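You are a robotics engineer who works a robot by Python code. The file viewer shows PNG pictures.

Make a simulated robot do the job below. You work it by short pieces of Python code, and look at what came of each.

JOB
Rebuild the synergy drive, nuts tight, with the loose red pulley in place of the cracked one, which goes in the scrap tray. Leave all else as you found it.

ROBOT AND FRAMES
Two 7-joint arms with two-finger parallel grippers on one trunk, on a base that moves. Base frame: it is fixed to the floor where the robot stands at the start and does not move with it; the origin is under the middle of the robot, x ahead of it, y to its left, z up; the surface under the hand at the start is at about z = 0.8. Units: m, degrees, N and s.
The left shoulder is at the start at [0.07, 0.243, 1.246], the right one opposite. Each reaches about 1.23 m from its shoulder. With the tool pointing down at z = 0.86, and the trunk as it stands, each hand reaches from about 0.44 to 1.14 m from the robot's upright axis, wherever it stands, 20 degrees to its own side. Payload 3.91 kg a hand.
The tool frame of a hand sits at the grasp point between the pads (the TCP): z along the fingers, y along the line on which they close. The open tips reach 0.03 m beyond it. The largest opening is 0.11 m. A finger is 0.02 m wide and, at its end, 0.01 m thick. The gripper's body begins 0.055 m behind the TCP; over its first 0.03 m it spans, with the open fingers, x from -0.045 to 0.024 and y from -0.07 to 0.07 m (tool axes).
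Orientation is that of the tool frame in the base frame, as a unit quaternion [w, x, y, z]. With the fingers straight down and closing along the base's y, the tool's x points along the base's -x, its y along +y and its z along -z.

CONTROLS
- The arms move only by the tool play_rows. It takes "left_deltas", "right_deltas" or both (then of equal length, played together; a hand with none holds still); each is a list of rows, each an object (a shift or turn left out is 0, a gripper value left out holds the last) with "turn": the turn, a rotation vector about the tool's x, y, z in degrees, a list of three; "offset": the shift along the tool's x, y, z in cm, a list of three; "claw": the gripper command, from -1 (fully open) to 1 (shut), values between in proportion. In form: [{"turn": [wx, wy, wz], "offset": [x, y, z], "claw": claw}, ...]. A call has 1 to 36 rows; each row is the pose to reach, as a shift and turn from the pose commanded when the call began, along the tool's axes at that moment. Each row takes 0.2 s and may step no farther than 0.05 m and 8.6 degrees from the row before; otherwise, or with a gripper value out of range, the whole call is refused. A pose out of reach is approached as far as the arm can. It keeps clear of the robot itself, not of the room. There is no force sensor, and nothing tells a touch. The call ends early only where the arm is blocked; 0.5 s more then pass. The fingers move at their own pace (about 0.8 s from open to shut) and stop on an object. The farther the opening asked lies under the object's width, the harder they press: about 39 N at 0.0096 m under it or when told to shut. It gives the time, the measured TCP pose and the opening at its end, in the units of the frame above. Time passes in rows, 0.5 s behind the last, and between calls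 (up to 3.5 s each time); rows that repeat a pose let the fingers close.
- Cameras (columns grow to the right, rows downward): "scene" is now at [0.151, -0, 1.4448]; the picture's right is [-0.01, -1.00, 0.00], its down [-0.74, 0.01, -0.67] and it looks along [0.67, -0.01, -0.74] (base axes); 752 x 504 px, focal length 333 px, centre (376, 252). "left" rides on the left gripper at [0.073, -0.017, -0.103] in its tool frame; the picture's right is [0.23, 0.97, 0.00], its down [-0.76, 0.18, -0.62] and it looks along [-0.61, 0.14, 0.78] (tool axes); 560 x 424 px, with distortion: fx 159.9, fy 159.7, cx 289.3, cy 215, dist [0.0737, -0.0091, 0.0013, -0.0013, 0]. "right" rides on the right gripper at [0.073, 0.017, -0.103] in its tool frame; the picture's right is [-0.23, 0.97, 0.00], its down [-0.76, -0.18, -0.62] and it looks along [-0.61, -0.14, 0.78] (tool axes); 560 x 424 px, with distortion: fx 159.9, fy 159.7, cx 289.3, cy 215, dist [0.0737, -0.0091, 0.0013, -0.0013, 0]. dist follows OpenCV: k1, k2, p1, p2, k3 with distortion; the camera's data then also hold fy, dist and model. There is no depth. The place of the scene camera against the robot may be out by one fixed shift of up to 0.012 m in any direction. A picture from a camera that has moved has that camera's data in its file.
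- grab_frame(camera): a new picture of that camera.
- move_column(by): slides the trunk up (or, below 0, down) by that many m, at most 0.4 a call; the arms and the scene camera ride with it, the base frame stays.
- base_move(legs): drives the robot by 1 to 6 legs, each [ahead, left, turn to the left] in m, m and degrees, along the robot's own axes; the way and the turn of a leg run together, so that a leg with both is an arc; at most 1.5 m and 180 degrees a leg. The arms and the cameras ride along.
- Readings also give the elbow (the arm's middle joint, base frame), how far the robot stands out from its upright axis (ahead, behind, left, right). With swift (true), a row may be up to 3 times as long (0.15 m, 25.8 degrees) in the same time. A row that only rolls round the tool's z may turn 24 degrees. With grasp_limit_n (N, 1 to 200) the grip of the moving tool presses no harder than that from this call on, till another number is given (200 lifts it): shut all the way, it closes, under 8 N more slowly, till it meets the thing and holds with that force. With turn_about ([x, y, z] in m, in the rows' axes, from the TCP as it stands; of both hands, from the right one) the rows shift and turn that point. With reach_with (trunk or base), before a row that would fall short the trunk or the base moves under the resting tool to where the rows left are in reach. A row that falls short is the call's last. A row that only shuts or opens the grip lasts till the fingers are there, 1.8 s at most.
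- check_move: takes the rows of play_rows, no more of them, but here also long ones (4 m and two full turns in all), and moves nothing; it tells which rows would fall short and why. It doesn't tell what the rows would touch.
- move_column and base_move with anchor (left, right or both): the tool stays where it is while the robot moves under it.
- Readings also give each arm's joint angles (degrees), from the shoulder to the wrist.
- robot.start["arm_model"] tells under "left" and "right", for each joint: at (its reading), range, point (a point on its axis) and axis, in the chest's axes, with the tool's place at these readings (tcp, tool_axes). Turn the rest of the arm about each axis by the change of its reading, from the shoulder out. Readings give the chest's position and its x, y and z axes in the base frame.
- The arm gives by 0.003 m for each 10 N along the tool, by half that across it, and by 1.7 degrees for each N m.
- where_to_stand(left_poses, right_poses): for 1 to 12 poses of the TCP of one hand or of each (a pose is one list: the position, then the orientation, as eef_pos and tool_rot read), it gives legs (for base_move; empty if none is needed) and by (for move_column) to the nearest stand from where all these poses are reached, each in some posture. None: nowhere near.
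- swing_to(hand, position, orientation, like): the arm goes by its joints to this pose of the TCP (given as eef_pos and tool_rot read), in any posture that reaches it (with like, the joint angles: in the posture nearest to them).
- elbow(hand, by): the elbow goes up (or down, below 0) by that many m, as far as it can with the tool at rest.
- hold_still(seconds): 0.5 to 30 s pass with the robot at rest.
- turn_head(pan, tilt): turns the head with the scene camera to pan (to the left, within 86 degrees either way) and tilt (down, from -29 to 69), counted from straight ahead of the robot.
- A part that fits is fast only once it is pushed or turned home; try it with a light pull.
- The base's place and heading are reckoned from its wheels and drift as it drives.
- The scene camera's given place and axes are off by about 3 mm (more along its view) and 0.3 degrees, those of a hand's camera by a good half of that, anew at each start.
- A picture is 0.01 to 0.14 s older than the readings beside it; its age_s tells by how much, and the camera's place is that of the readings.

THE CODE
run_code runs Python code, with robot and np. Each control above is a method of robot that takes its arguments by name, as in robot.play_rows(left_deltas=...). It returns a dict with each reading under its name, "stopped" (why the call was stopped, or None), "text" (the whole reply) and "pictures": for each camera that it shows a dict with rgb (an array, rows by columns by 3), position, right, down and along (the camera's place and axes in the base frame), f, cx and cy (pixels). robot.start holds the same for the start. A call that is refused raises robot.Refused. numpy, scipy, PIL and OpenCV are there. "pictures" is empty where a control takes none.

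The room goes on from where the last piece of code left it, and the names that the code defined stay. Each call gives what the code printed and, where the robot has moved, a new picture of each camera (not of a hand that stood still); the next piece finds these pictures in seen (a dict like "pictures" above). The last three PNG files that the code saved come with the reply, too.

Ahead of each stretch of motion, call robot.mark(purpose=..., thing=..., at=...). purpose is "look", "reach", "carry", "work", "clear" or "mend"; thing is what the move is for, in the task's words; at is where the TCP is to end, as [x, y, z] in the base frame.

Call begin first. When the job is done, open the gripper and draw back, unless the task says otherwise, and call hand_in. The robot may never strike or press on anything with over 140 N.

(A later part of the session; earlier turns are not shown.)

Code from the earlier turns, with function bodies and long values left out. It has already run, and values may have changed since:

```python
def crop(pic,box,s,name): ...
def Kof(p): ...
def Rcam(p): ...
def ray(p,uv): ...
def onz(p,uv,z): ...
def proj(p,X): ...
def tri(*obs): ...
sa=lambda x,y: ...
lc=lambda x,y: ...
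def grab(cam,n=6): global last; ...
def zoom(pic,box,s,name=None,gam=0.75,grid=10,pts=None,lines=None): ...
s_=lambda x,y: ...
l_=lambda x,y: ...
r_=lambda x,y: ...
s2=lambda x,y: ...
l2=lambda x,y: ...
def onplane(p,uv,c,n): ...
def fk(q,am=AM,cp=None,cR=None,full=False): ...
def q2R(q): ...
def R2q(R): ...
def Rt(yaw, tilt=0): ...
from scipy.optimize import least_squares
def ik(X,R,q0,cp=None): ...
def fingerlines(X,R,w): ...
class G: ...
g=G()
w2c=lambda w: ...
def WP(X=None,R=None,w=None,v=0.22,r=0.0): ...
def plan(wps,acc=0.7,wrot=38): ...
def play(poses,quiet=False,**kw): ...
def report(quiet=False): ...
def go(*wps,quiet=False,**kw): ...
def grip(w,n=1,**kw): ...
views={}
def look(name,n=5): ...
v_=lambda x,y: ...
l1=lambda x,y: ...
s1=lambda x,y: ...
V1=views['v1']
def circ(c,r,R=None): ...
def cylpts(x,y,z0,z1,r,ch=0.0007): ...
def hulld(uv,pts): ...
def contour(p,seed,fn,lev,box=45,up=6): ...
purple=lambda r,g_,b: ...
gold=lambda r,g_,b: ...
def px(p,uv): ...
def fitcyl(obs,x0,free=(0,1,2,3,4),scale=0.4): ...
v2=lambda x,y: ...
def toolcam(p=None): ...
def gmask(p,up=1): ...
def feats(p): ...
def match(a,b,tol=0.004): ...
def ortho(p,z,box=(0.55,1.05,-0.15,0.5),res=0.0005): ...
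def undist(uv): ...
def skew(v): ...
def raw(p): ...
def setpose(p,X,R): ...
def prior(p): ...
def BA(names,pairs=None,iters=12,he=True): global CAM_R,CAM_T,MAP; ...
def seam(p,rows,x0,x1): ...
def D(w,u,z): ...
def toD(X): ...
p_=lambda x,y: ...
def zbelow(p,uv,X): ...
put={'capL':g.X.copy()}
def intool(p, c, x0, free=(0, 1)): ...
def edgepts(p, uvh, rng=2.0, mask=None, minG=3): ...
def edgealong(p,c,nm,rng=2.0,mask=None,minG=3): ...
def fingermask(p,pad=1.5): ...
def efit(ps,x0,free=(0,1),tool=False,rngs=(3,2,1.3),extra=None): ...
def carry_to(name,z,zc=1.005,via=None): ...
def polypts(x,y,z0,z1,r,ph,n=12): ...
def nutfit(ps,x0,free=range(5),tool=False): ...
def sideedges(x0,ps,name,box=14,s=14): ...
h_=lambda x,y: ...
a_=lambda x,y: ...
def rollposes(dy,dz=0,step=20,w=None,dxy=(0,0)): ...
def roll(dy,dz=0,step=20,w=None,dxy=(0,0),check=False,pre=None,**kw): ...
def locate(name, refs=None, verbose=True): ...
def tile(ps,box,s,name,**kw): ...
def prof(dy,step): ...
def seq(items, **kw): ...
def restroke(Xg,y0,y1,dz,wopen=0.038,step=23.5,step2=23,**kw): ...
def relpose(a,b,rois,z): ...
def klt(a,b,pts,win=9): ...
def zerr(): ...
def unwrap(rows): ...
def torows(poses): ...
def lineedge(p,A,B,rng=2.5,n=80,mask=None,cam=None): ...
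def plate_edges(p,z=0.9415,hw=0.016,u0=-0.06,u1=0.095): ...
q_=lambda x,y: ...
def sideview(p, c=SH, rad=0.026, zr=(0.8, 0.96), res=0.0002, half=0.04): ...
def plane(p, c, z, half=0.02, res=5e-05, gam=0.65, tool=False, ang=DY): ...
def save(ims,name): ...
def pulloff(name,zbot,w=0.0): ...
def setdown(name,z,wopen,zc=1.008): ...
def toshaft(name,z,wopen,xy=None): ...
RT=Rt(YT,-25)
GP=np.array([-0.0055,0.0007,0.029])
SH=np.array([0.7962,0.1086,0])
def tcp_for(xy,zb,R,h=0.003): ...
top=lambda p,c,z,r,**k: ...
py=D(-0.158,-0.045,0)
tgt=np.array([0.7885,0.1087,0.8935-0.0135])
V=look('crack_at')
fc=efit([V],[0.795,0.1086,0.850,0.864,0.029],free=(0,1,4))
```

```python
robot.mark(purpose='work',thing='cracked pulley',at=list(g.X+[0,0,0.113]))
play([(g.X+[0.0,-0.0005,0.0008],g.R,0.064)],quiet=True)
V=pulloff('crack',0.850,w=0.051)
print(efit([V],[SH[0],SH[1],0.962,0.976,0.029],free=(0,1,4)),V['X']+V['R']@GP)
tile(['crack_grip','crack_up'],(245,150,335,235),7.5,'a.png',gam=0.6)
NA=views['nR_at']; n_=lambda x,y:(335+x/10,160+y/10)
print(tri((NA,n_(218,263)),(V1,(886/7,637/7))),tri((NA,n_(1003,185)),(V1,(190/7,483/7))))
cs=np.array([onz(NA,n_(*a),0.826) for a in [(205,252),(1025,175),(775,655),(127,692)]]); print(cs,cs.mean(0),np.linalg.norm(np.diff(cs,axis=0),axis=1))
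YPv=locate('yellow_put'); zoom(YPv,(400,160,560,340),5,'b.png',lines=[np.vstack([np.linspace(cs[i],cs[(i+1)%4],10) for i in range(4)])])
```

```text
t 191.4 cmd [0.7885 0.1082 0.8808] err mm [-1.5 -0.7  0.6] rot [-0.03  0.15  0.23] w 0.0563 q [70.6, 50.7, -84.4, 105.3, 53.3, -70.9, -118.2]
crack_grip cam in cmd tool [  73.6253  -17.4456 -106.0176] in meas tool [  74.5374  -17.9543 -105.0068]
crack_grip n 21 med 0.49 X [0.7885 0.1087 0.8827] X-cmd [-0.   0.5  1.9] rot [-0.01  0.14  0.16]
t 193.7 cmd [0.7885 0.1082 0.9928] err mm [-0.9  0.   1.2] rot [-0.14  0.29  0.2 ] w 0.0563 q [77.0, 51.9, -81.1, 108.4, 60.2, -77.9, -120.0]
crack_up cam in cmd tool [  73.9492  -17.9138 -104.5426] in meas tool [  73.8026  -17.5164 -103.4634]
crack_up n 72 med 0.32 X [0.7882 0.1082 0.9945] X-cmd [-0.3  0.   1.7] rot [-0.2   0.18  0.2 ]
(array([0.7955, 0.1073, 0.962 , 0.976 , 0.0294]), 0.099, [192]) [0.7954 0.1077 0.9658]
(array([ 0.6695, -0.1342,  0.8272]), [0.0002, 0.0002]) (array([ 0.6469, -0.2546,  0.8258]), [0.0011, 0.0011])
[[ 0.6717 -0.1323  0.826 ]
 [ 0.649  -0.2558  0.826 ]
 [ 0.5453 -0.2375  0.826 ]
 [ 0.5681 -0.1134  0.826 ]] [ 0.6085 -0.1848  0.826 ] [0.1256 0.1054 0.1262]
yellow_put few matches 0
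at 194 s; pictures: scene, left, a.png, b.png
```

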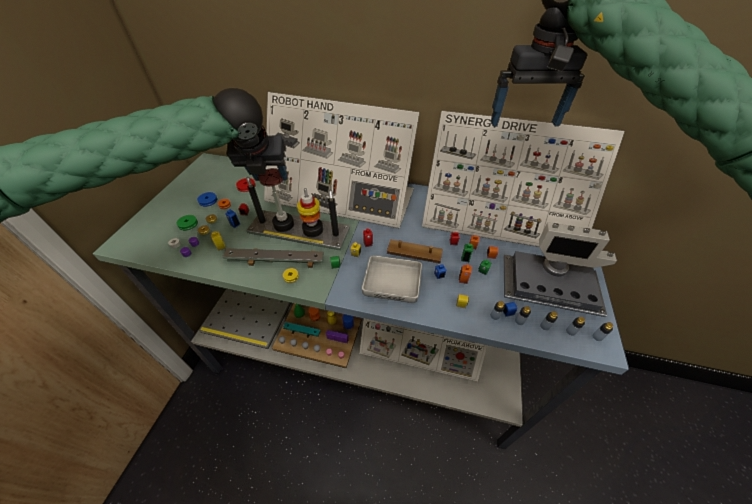

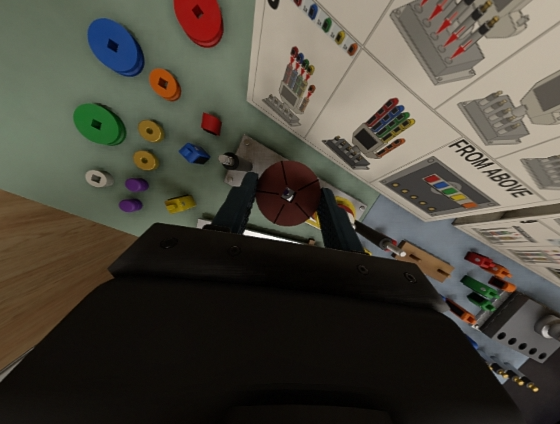

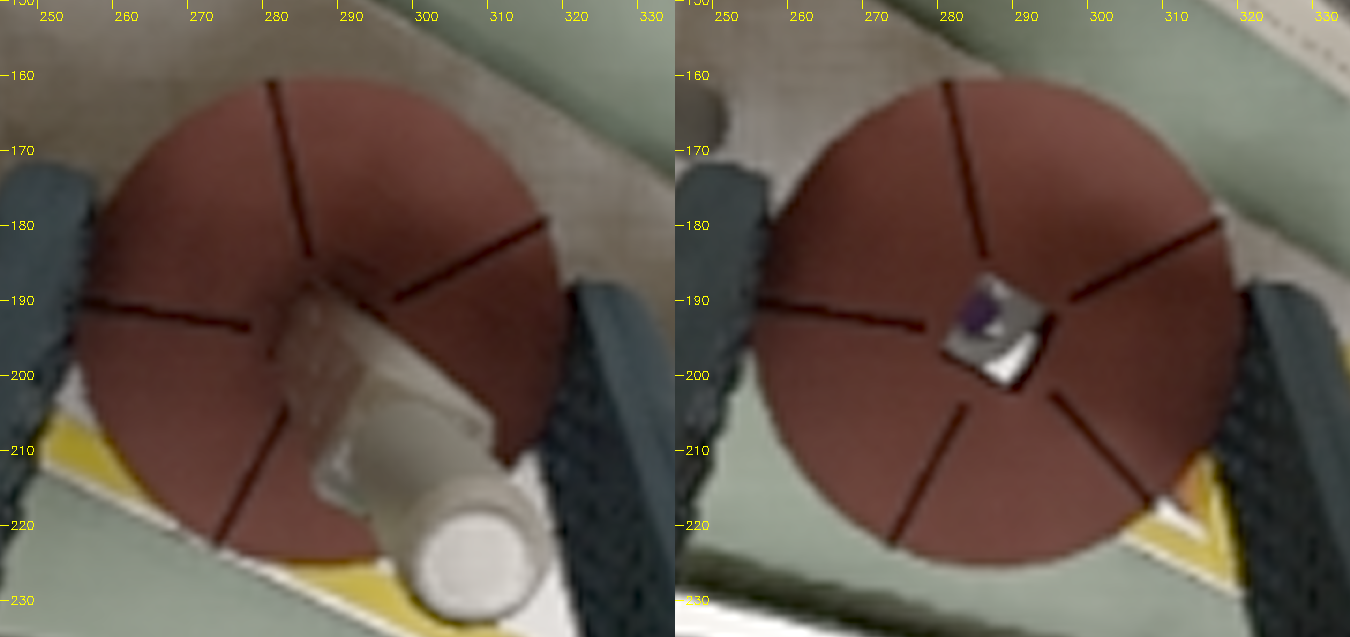

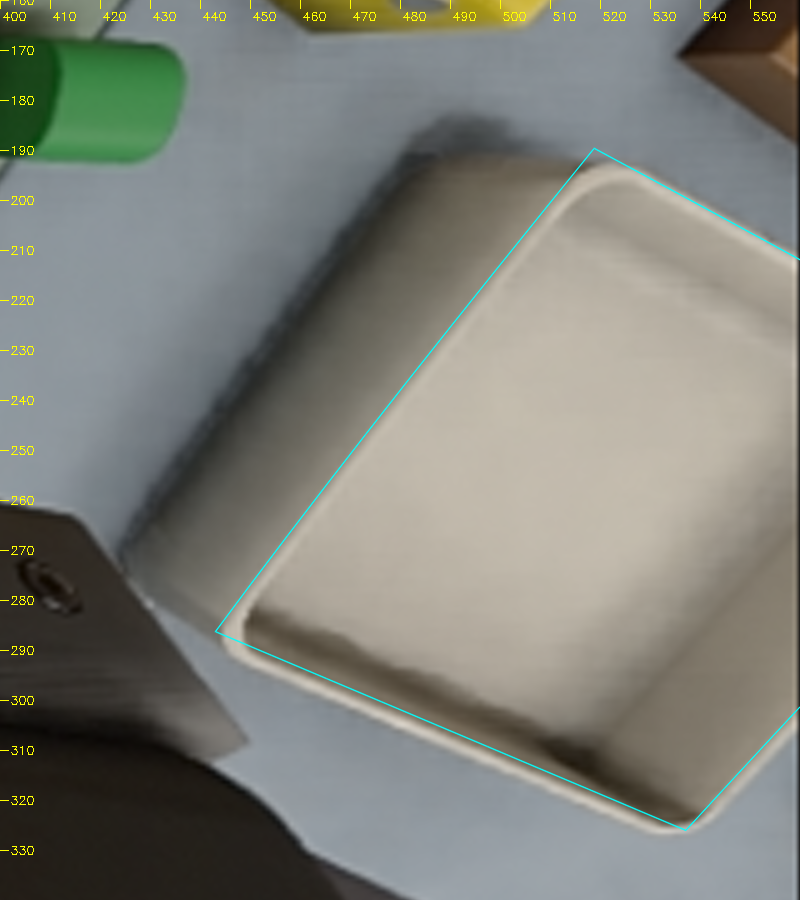

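```python
RTr=Rt(-189,-25)
tgt=tcp_for((0.607,-0.186),0.8045,RTr,h=0.004)-np.array([-0.001,-0.0003,0.0015]); print(tgt)
robot.mark(purpose='carry',thing='cracked pulley',at=list(tgt))
ps=plan([WP(g.X+[-0.05,-0.03,0.012],v=0.2,r=0.03),WP(tgt*[1,1,0]+[0,0,0.96],RTr,r=0.07),WP(tgt+[0,0,0.04],v=0.18),WP(tgt+[0,0,0.012],v=0.08),WP(tgt,v=0.035)])
print(robot.check_move(left_deltas=torows(ps))['text'])
play(ps)
V=look('crack_down')
zoom(V,(170,100,410,280),5,'a.png',gam=0.7)
```

```text
[ 0.6009 -0.1839  0.8356]
every row is in reach
t 197.0 cmd [ 0.6009 -0.1839  0.8356] err mm [-0.8 -1.7  1.2] rot [0.34 0.3  0.14] w 0.0563 q [67.0, 29.4, -92.7, 118.8, 40.5, -84.3, -96.8]
crack_down cam in cmd tool [  72.7636  -14.7211 -105.0873] in meas tool [  72.1185  -17.1407 -104.1246]
at 197 s; pictures: scene, left, a.png
```

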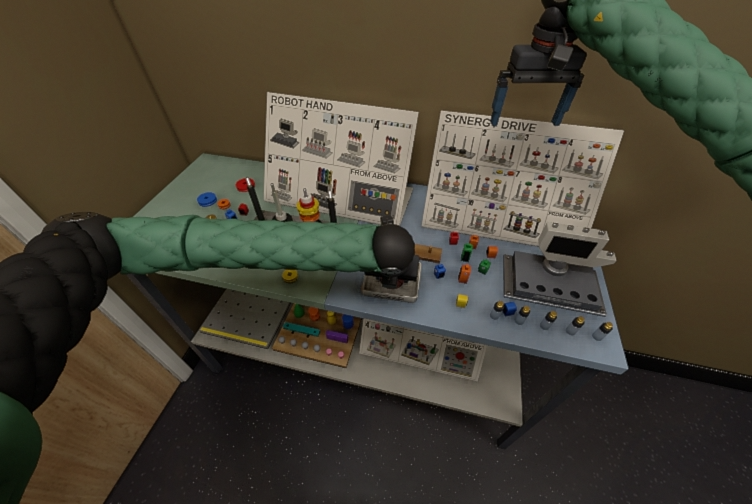

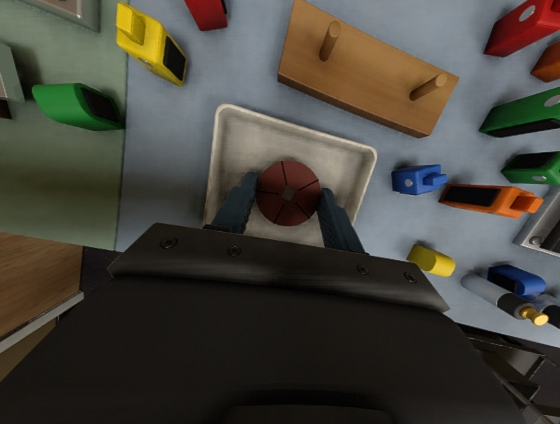

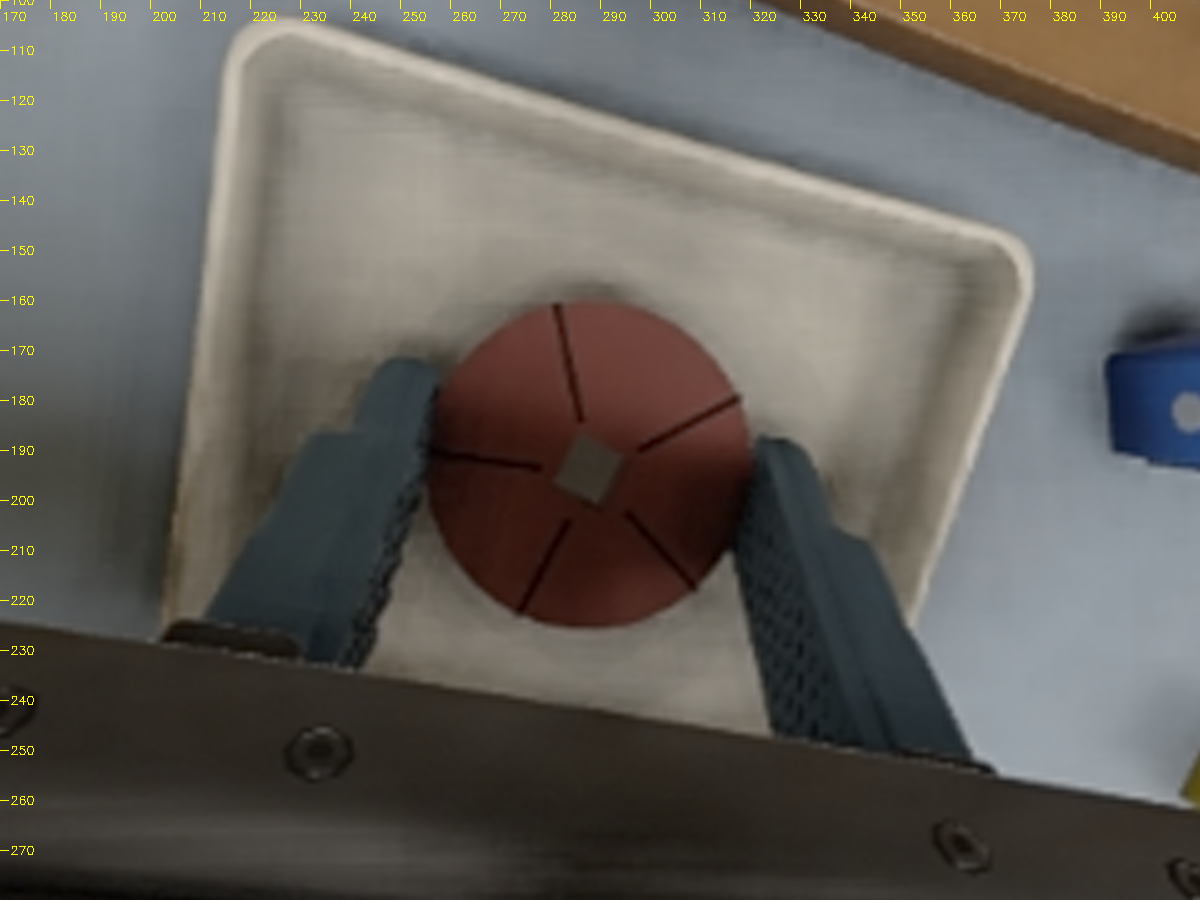

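```python
robot.mark(purpose='clear',thing='cracked pulley',at=list(g.X))
grip(0.072); look('crack_put')
def sqpts(x,y,z,a,ang,n=10,t=0.7):
    ang=np.radians(ang); P=[];N=[]
    for k in range(4):
        nn=np.array([np.cos(ang+k*np.pi/2),np.sin(ang+k*np.pi/2),0]); tt=np.array([-nn[1],nn[0],0])
        for s in np.linspace(-t,t,n): P.append(np.array([x,y,z])+a*nn+a*s*tt); N.append(nn)
    return np.array(P),np.array(N)
def sqfit(p,x,y,z,ang,a=0.0054,cam=None,sides=None):
    cam=cam or p; v=np.array([x,y,a,ang/1000])
    for rg in (2.0,1.5,1.2):
        P,N=sqpts(v[0],v[1],z,v[2],v[3]*1000); c=proj(cam,P); nm=proj(cam,P+N*0.0005)-c; nm/=np.linalg.norm(nm,axis=1)[:,None]
        if sides is not None: sel=np.isin(np.arange(40)//10,sides); c,nm=c[sel],nm[sel]
        e=edgealong(p,c,nm,rg,None,minG=1.0); Q=np.array([onz(cam,u,z)[:2] for u in e])
        def f(v):
            an=np.radians(v[3]*1000); d=Q-v[:2]; l=np.stack([d@[np.cos(an),np.sin(an)],d@[-np.sin(an),np.cos(an)]],1)
            return np.r_[(np.abs(l).max(1)-v[2])*1000,(v[2]-a)*300]
        s=least_squares(f,v,loss='cauchy',f_scale=0.15,x_scale=1e-3); v=s.x
    return v[:2].round(5),round(v[2]*2000,2),round(v[3]*1000,1),round(float(np.median(np.abs(s.fun))),2)
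for n in ('nL_300','nL_900','nL_up','nL_150','v2'): print(n,sqfit(views[n],0.9885,0.2673,0.8136,-39))
for n in ('yellow_up','crack_up'): print(n,sqfit(views[n],0.7955,0.1075,0.976,-14.2))
for n,zz in (('green_up',0.0178),('orange_up',0.019),('blue_up',0.018),('sp_up',0.0194)): print(n,sqfit(views[n],0,0.0008,zz,0,cam=toolcam()))
SR=np.array([0.7745,0.0245]); 
for nm,z0,r in(('R orange',0.864,0.028),('R yellow',0.8915,0.027)):
    print(nm,efit([views[n] for n in('v2','nL_hover','nR_at','sp_up')],[SR[0],SR[1],z0,z0+0.0137,r],free=(4,)))
RP=Rt(-190.5,-25)
tgt=tcp_for((0.9870,0.2665),0.8015,RP,h=0.004)-np.array([-0.001,-0.0003,0.0013]); print(tgt)
robot.mark(purpose='reach',thing='loose red pulley',at=list(tgt))
ps=plan([WP(g.X+[0,0,0.11],r=0.06),WP(D(-0.12,0.0,1.005),r=0.08),WP(D(-0.03,0.235,1.005),r=0.08),WP(tgt+[0,0,0.12],RP,r=0.05),WP(tgt+[0,0,0.03],v=0.14)])
print(len(ps),robot.check_move(left_deltas=torows(ps))['text'])
```

```text
t 198.2 cmd [ 0.6009 -0.1839  0.8356] err mm [-0.8 -1.5  0.9] rot [0.35 0.41 0.14] w 0.0726 q [67.0, 29.4, -92.7, 118.8, 40.6, -84.3, -96.9]
crack_put cam in cmd tool [  72.7122  -14.8355 -104.7803] in meas tool [  72.0201  -17.0395 -104.2204]
nL_300 (array([0.9883, 0.2673]), np.float64(10.59), np.float64(-37.3), 0.06)
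nL_900 (array([0.9878, 0.2668]), np.float64(10.71), np.float64(-38.0), 0.0)
nL_up (array([0.9882, 0.2668]), np.float64(10.54), np.float64(-36.3), 0.1)
nL_150 (array([0.9878, 0.2658]), np.float64(9.9), np.float64(-50.0), 0.04)
v2 (array([0.9871, 0.2656]), np.float64(9.63), np.float64(-42.2), 0.15)
yellow_up (array([0.7955, 0.1077]), np.float64(10.76), np.float64(-13.9), 0.08)
crack_up (array([0.7963, 0.1078]), np.float64(9.86), np.float64(-14.7), 0.07)
green_up (array([0.0005, 0.0007]), np.float64(10.47), np.float64(0.9), 0.09)
orange_up (array([-0.001 ,  0.0008]), np.float64(10.5), np.float64(0.6), 0.08)
blue_up (array([0.0004, 0.0008]), np.float64(10.54), np.float64(0.4), 0.08)
sp_up (array([0.0002, 0.0005]), np.float64(10.37), np.float64(0.4), 0.09)
R orange (array([0.7745, 0.0245, 0.864 , 0.8777, 0.0261]), 0.491, [117, 65, 92, 38])
R yellow (array([0.7745, 0.0245, 0.8915, 0.9052, 0.0281]), 0.559, [122, 83, 113, 59])
[0.981  0.2688 0.8328]
23 every row is in reach
at 198 s; pictures: scene, left
```

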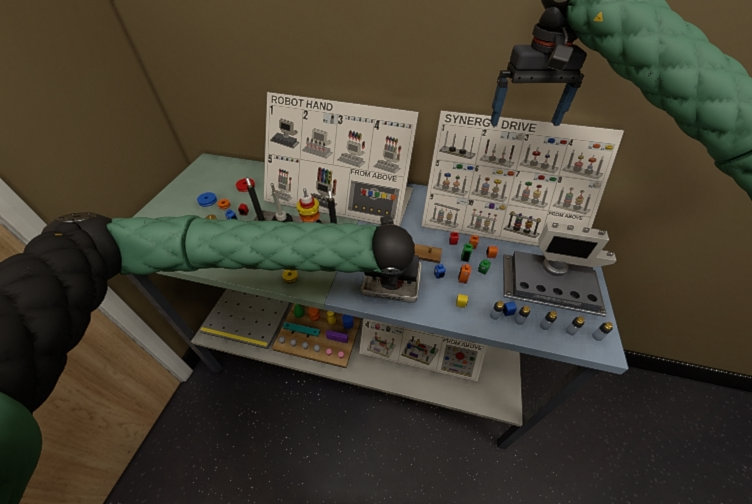

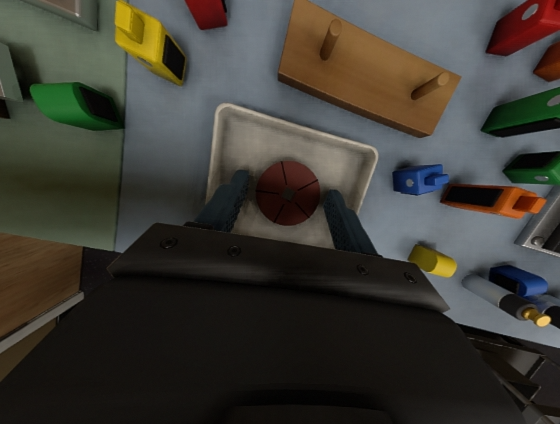

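```python
play(ps)
V=look('red_hover'); locate('red_hover'); print(g.r['left_elbow'])
f=efit([V],[0.987,0.2665,0.8015,0.8152,0.029],free=(0,1,4)); print(f, sqfit(V,f[0][0],f[0][1],0.8152,-37.3),'grip point',V['X']+V['R']@GP)
zoom(V,(190,110,390,260),6,'a.png',gam=0.7)
```

```text
t 203.9 cmd [0.981  0.2688 0.8628] err mm [-1.6 -0.7  1.5] rot [-0.03  0.06  0.03] w 0.0726 q [72.5, 44.6, -81.8, 68.4, 73.1, -56.8, -164.3]
red_hover cam in cmd tool [  72.6013  -16.3674 -106.2664] in meas tool [  73.1774  -17.2685 -104.3845]
red_hover few matches 0
[0.423, 0.4498, 1.128]
(array([0.9865, 0.2644, 0.8015, 0.8152, 0.029 ]), 0.097, [211]) (array([0.9865, 0.2643]), np.float64(10.2), np.float64(-37.6), 0.01) grip point [0.9867 0.2662 0.836 ]
at 204 s; pictures: scene, left, a.png
```

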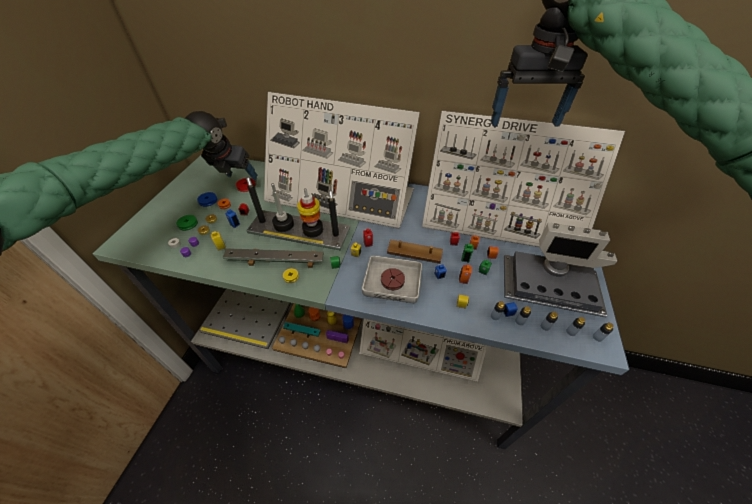

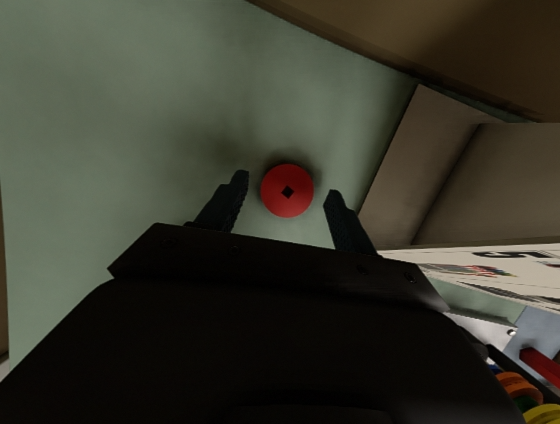

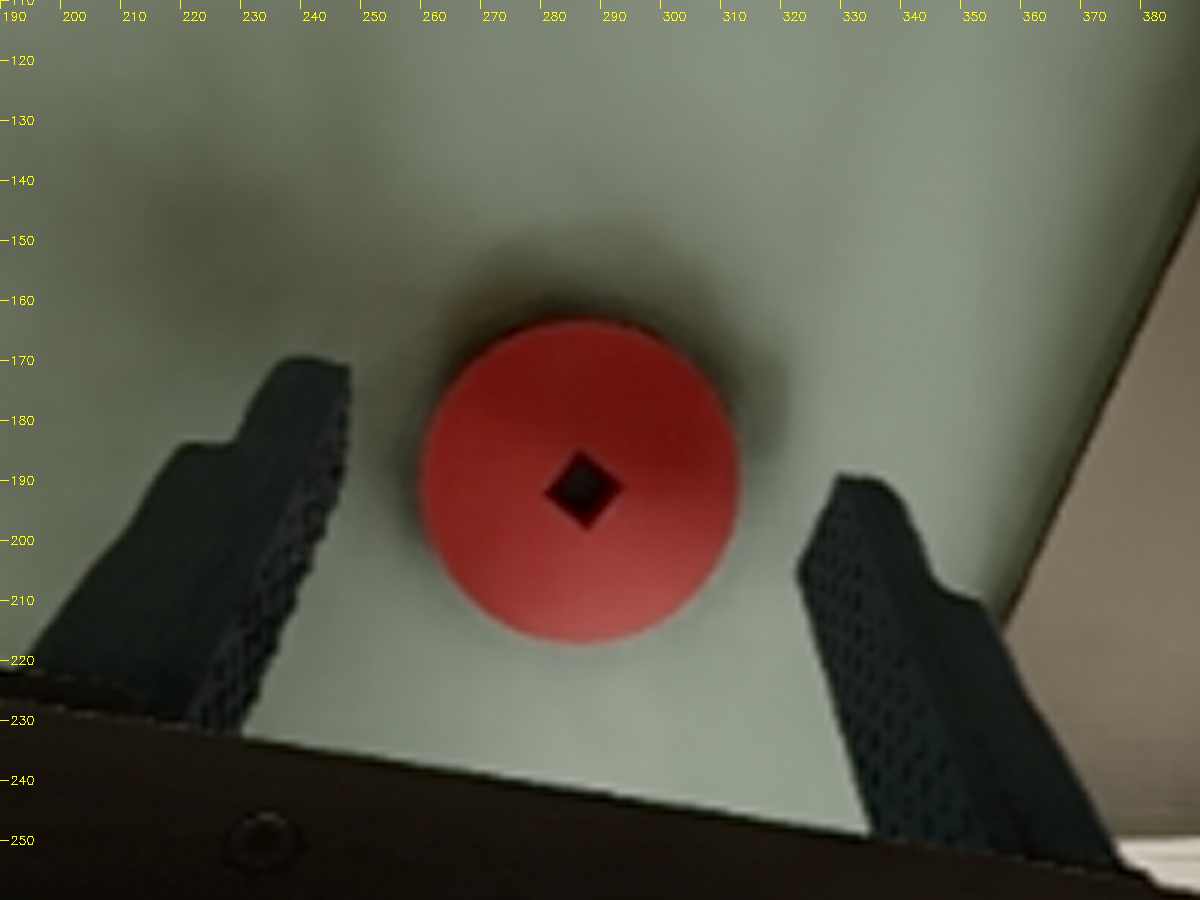

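```python
YRP=-193.0; RP=Rt(YRP,-25)
e=V['X']-V['Xc']
tgt=tcp_for(f[0][:2],0.8015,RP,h=0.0038)-np.array([e[0],e[1],0.0016]); print(tgt)
go(WP(tgt,RP,0.068,v=0.05))
V=look('red_at'); locate('red_at')
f=efit([V],[0.9865,0.2644,0.8015,0.8152,0.029],free=(0,1,4)); print(f, sqfit(V,f[0][0],f[0][1],0.8152,-37.3),'grip point',V['X']+V['R']@GP)
d=f[0][:2]-(V['X']+V['R']@GP)[:2]; print('off',d*1000)
if np.abs(d).max()>0.0005: play([(g.X+[d[0],d[1],0],g.R,0.063)],quiet=True)
grip(0.0)
V=look('red_grip'); locate('red_grip')
f=efit([V],[0.9865,0.2644,0.8015,0.8152,0.029],free=(0,1,4)); print(f, sqfit(V,f[0][0],f[0][1],0.8152,-37.3),'grip point',V['X']+V['R']@GP)
tile(['red_at','red_grip'],(235,145,345,240),6,'a.png')
```

```text
[0.9809 0.2673 0.8323]
t 205.2 cmd [0.9809 0.2673 0.8323] err mm [-1.1  0.4  1.5] rot [-0.18  0.03  0.02] w 0.0677 q [70.5, 43.8, -81.5, 66.7, 73.8, -54.5, -168.0]
red_at cam in cmd tool [  72.5064  -17.2654 -106.09  ] in meas tool [  72.9668  -16.69   -104.2802]
red_at few matches 0
(array([0.9869, 0.2656, 0.8015, 0.8152, 0.0289]), 0.098, [248]) (array([0.9869, 0.2656]), np.float64(10.24), np.float64(-37.8), 0.08) grip point [0.987  0.2653 0.8055]
off [-0.1539  0.3127]
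t 206.2 cmd [0.9809 0.2673 0.8323] err mm [-1.5  0.8  1.5] rot [-0.2   0.03  0.13] w 0.0563 q [70.4, 43.8, -81.4, 66.6, 73.9, -54.6, -168.2]
red_grip cam in cmd tool [  71.1032  -18.517  -104.9789] in meas tool [  72.0392  -17.5515 -102.9578]
red_grip few matches 0
(array([0.9863, 0.266 , 0.8015, 0.8152, 0.0289]), 0.096, [190]) (array([0.9863, 0.266 ]), np.float64(10.2), np.float64(-37.7), 0.08) grip point [0.9865 0.266  0.8051]
at 206 s; pictures: scene, left, a.png
```

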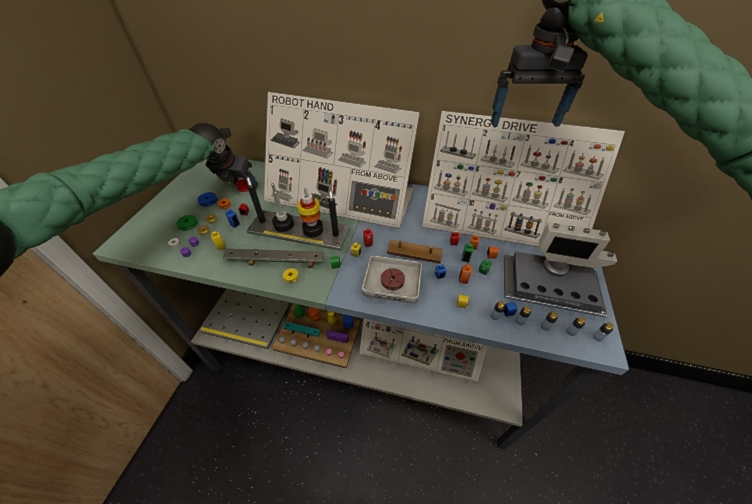

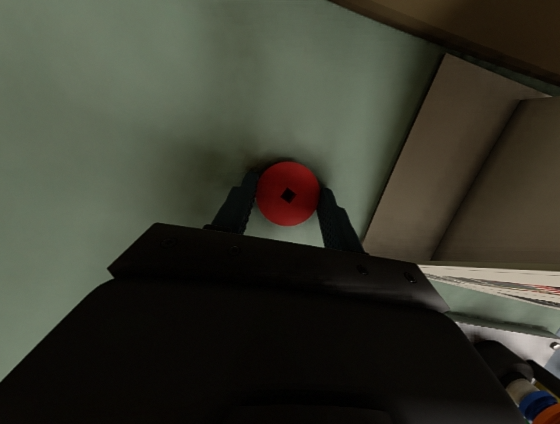

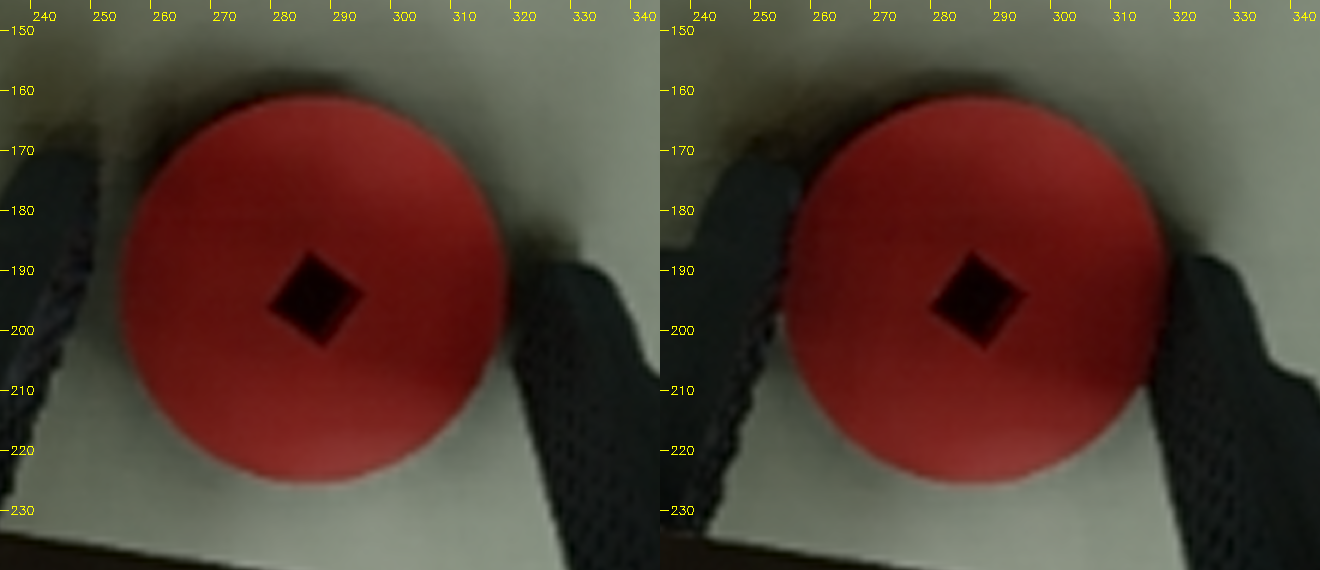

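```python
RI=Rt(-169.6,-25); SHT=np.array([0.7955,0.1081,0])   # the shaft as the leaning camera sees it
tgt=tcp_for(SHT,0.958,RI,h=0.0036)-np.array([-0.0005,0.0,0.0015]); print(tgt)
robot.mark(purpose='carry',thing='loose red pulley',at=list(tgt-[0,0,0.108]))
go(WP(g.X+[0,0,0.06],v=0.18,r=0.03),WP(D(0.085,0.23,1.008),Rt(-186,-25),r=0.06),WP(tgt+[0,0,0.016],RI,v=0.18,r=0.012),WP(tgt,v=0.04))
V=look('red_over'); locate('red_over')
f=efit([V],[SHT[0],SHT[1],0.958,0.9717,0.029],free=(0,1,4)); print(f, sqfit(V,f[0][0],f[0][1],0.9717,-14.2),'grip point',V['X']+V['R']@GP)
tile([V],(268,174,308,214),20,'a.png',gam=0.6,lines=[circ(SHT+[0,0,0.952],0.003),circ(SHT+[0,0,0.951],0.004)])
zoom(V,(170,100,410,280),5,'b.png',gam=0.7)
```

```text
[0.7887 0.1075 0.9887]
t 209.1 cmd [0.7887 0.1075 0.9887] err mm [-1.2 -0.9  1.6] rot [0.12 0.2  0.09] w 0.0563 q [78.5, 50.9, -83.5, 108.2, 58.7, -80.4, -110.7]
red_over cam in cmd tool [  73.6048  -16.2873 -105.3571] in meas tool [  73.8476  -17.2386 -103.5142]
red_over n 64 med 0.33 X [0.7883 0.1071 0.9916] X-cmd [-0.4 -0.4  2.9] rot [0.01 0.14 0.09]
(array([0.795 , 0.1075, 0.958 , 0.9717, 0.029 ]), 0.097, [189]) (array([0.7954, 0.1076]), np.float64(10.31), np.float64(-17.1), 0.07) grip point [0.7955 0.1077 0.963 ]
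at 209 s; pictures: scene, left, a.png, b.png
```

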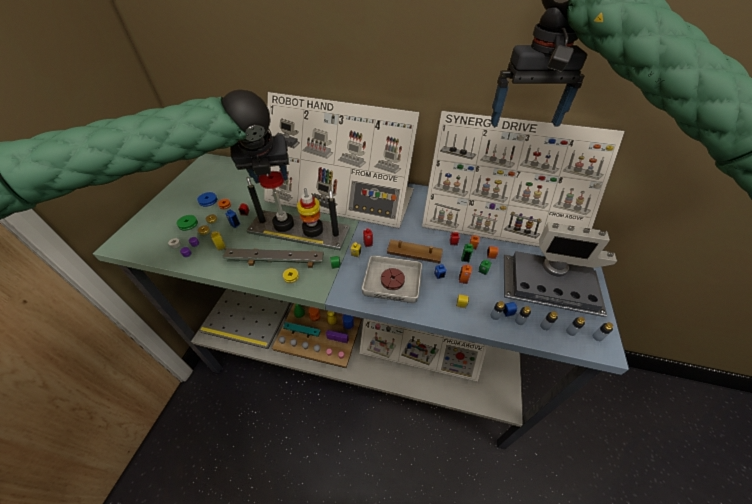

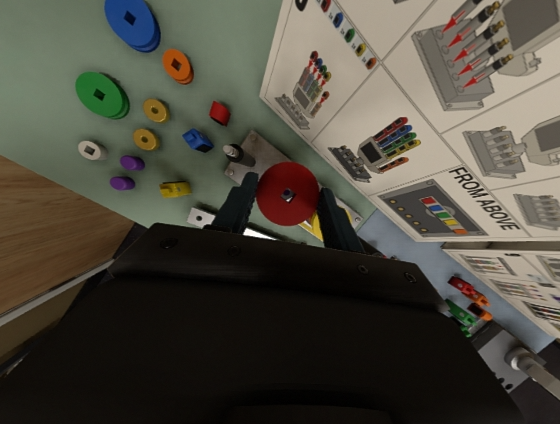

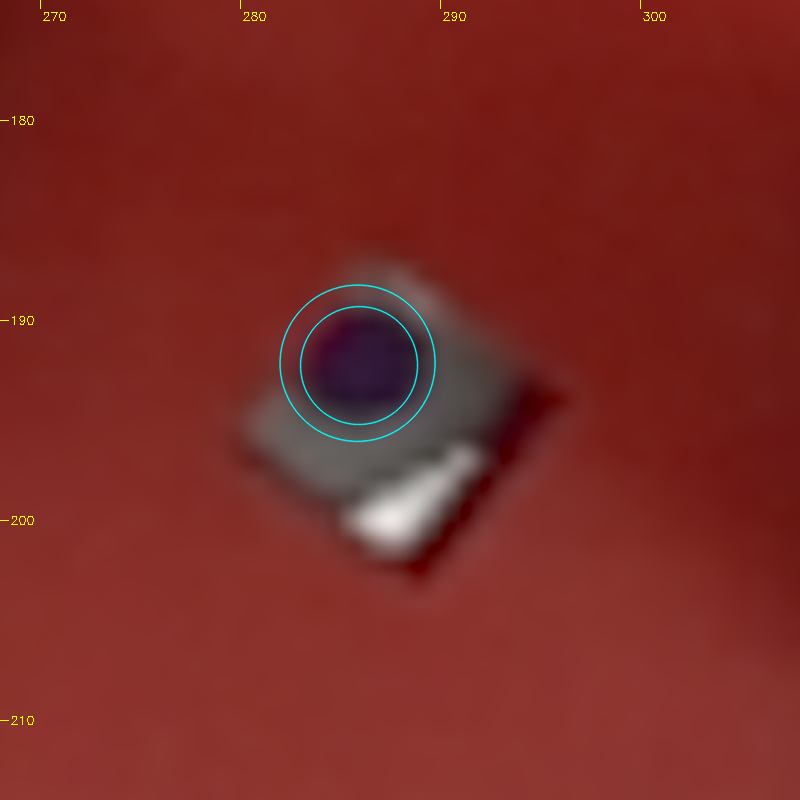

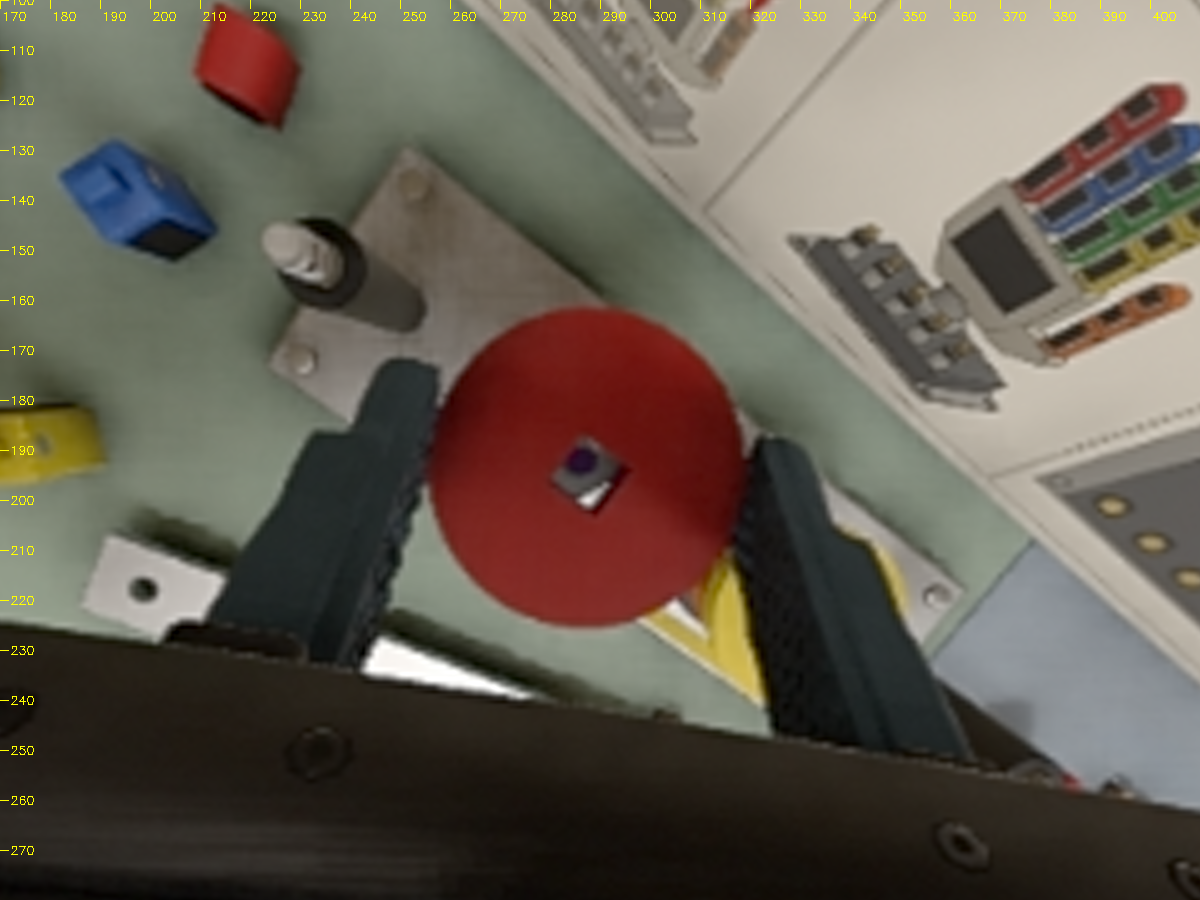

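```python
X=g.X+[0.0003,0.0005,0]
zb=0.9594   # the pulley's underside now
go(WP(X-[0,0,0.004],v=0.03),WP(X-[0,0,zb-0.9265],v=0.025))
V=look('red_in'); locate('red_in')
zt=(V['X']+V['R']@GP)[2]-0.0036; print('underside',zt)
f=efit([V],[SHT[0],SHT[1],zt,zt+0.0137,0.029],free=(0,1,4)); print(f)
tile([V],(268,174,308,214),20,'a.png',gam=0.6)
```

```text
t 210.9 cmd [0.789  0.108  0.9558] err mm [-1.1 -0.2  2. ] rot [0.14 0.07 0.1 ] w 0.0563 q [76.4, 50.7, -84.2, 107.5, 56.5, -78.4, -110.1]
red_in cam in cmd tool [  73.6193  -16.3956 -106.7847] in meas tool [  73.7376  -16.6498 -104.5024]
red_in n 75 med 0.33 X [0.7883 0.1078 0.9589] X-cmd [-0.7 -0.2  3.1] rot [0.02 0.04 0.06]
underside 0.9266933559237319
(array([0.7952, 0.1083, 0.9267, 0.9404, 0.0288]), 0.099, [192])
at 211 s; pictures: scene, left, a.png
```

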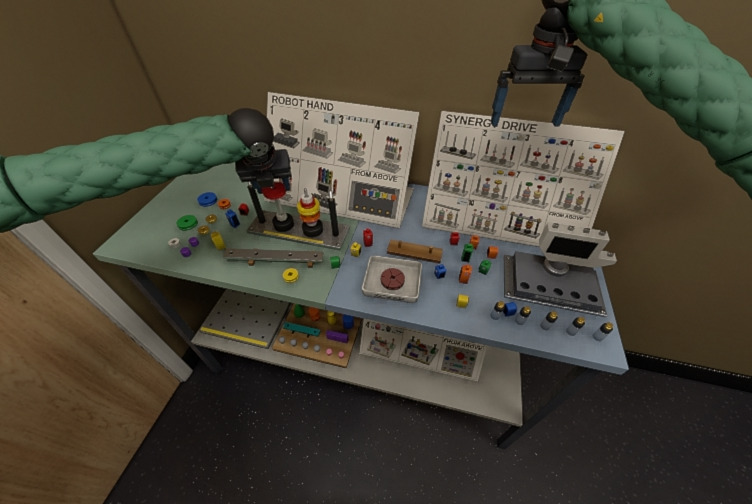

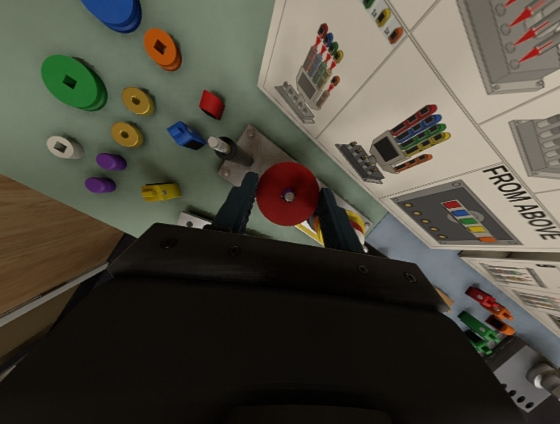

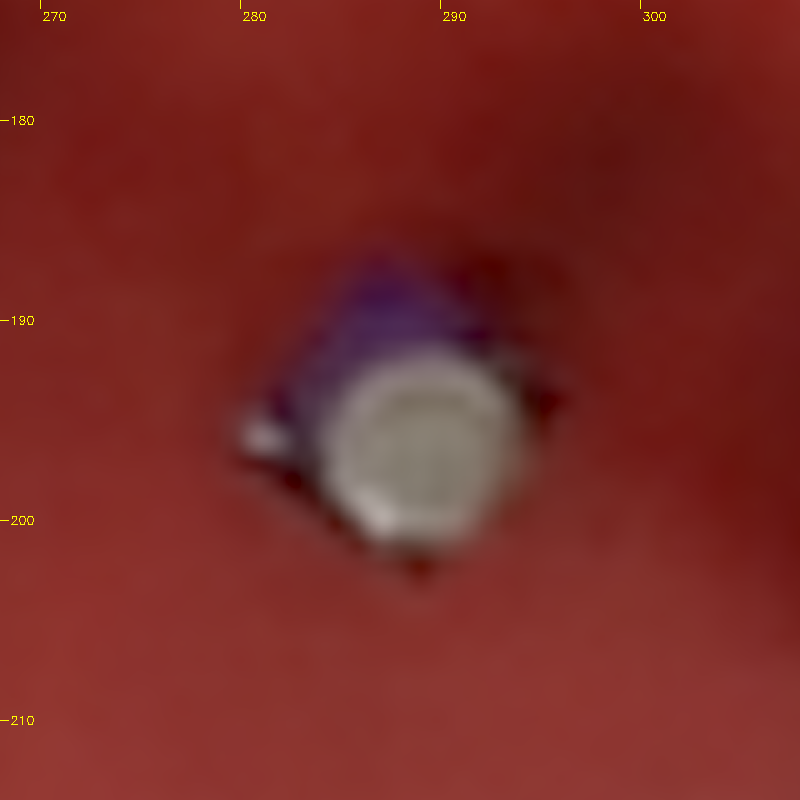

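```python
go(WP(g.X-[0,0,0.01],v=0.04))
e=zerr(); print(e)
assert e<0.0048
go(WP(g.X-[0,0,0.055],v=0.06),WP((g.X[0],g.X[1],0.8782),v=0.03))
V=look('red_seat'); locate('red_seat')
zt=(V['X']+V['R']@GP)[2]-0.0036; print('underside',zt)
f=efit([V],[SHT[0],SHT[1],zt,zt+0.0137,0.029],free=(0,1,4)); print(f)
tile(['crack_grip',V],(235,145,345,245),6,'a.png',gam=0.6)
```

```text
t 211.6 cmd [0.789  0.108  0.9458] err mm [-1.  -0.1  0.1] rot [0.13 0.18 0.1 ] w 0.0563 q [75.7, 50.5, -84.5, 107.1, 55.9, -77.9, -110.0]
0.0006067774722795516
t 213.5 cmd [0.789  0.108  0.8782] err mm [-0.9  0.4  6.5] rot [ 0.05 -0.17  0.07] w 0.0563 q [72.7, 49.7, -87.0, 105.1, 52.0, -73.6, -108.6]
red_seat cam in cmd tool [  75.4678  -16.6103 -110.896 ] in meas tool [  73.8007  -16.0328 -104.4225]
red_seat n 19 med 0.58 X [0.7886 0.1085 0.8855] X-cmd [-0.4  0.5  7.3] rot [ 0.11 -0.22  0.1 ]
underside 0.8533246983524343
(array([0.7956, 0.1091, 0.8533, 0.867 , 0.0288]), 0.094, [186])
at 213 s; pictures: scene, left, a.png
```

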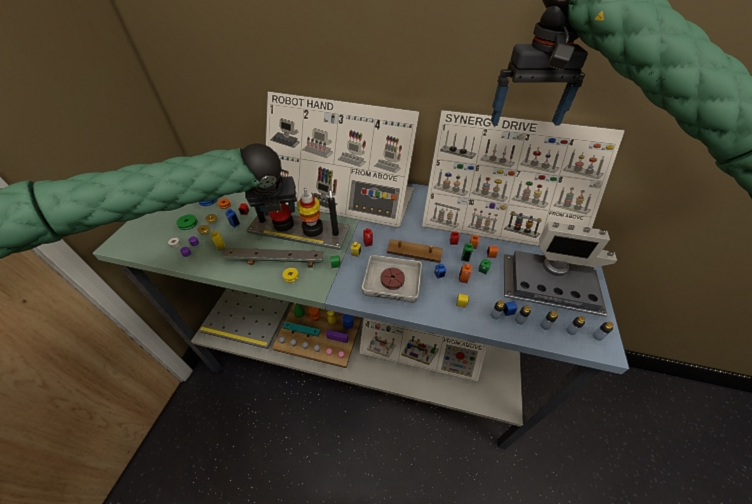

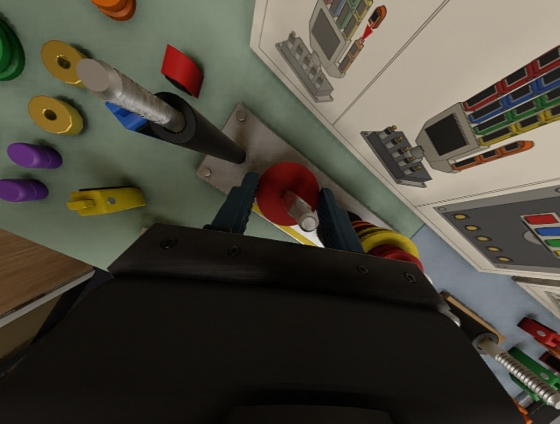

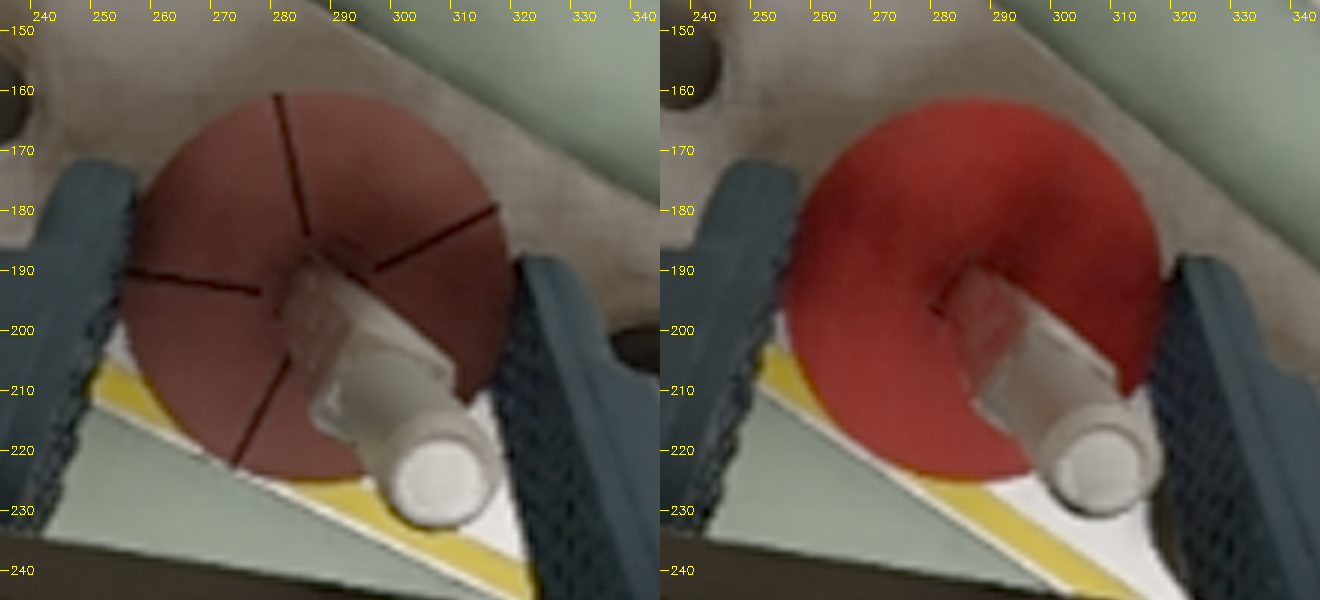

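```python
robot.mark(purpose='clear',thing='loose red pulley',at=list(g.X+[0,0,0.11]))
X=g.X+[0,0,0.0045]
play([(X,g.R,0.0),(X,g.R,0.065)])
V=look('red_rel'); locate('red_rel')
print(efit([V],[SHT[0],SHT[1],0.850,0.864,0.029],free=(0,1,4)),efit([views['crack_at']],[SHT[0],SHT[1],0.850,0.864,0.029],free=(0,1,4)))
tile(['crack_at',V],(235,145,345,245),6,'a.png',gam=0.6)
tgt=put['yellow']
go(WP(g.X*[1,1,0]+[0,0,0.9945],v=0.14,r=0.015),quiet=True)
V=look('red_above'); locate('red_above')
print(efit([V],[SHT[0],SHT[1],0.850,0.864,0.029],free=(0,1,4)))
Sx=grab('scene'); zoom(Sx,(230,160,350,245),10,'b.png')
```

```text
t 214.4 cmd [0.789  0.108  0.8827] err mm [-1.3 -2.4  1.4] rot [ 0.04 -0.05  0.07] w 0.0653 q [72.7, 49.7, -87.0, 105.2, 52.1, -73.8, -108.6]
red_rel cam in cmd tool [  71.9978  -17.1121 -104.6801] in meas tool [  73.0978  -19.2366 -102.587 ]
red_rel n 17 med 0.78 X [0.7886 0.1078 0.8841] X-cmd [-0.4 -0.1  1.4] rot [ 0.11 -0.11  0.12]
(array([0.7955, 0.1083, 0.85  , 0.864 , 0.0294]), 0.098, [233]) (array([0.7956, 0.1074, 0.85  , 0.864 , 0.0293]), 0.099, [238])
red_above cam in cmd tool [  71.3136  -16.5057 -105.8819] in meas tool [  74.3748  -18.0721 -103.4255]
red_above n 75 med 0.41 X [0.7872 0.1077 0.9959] X-cmd [-1.9 -0.2  1.4] rot [ 0.09 -0.12  0.13]
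(array([0.7955, 0.1085, 0.85  , 0.864 , 0.0292]), 0.094, [147])
at 216 s; pictures: scene, left, a.png, b.png
```

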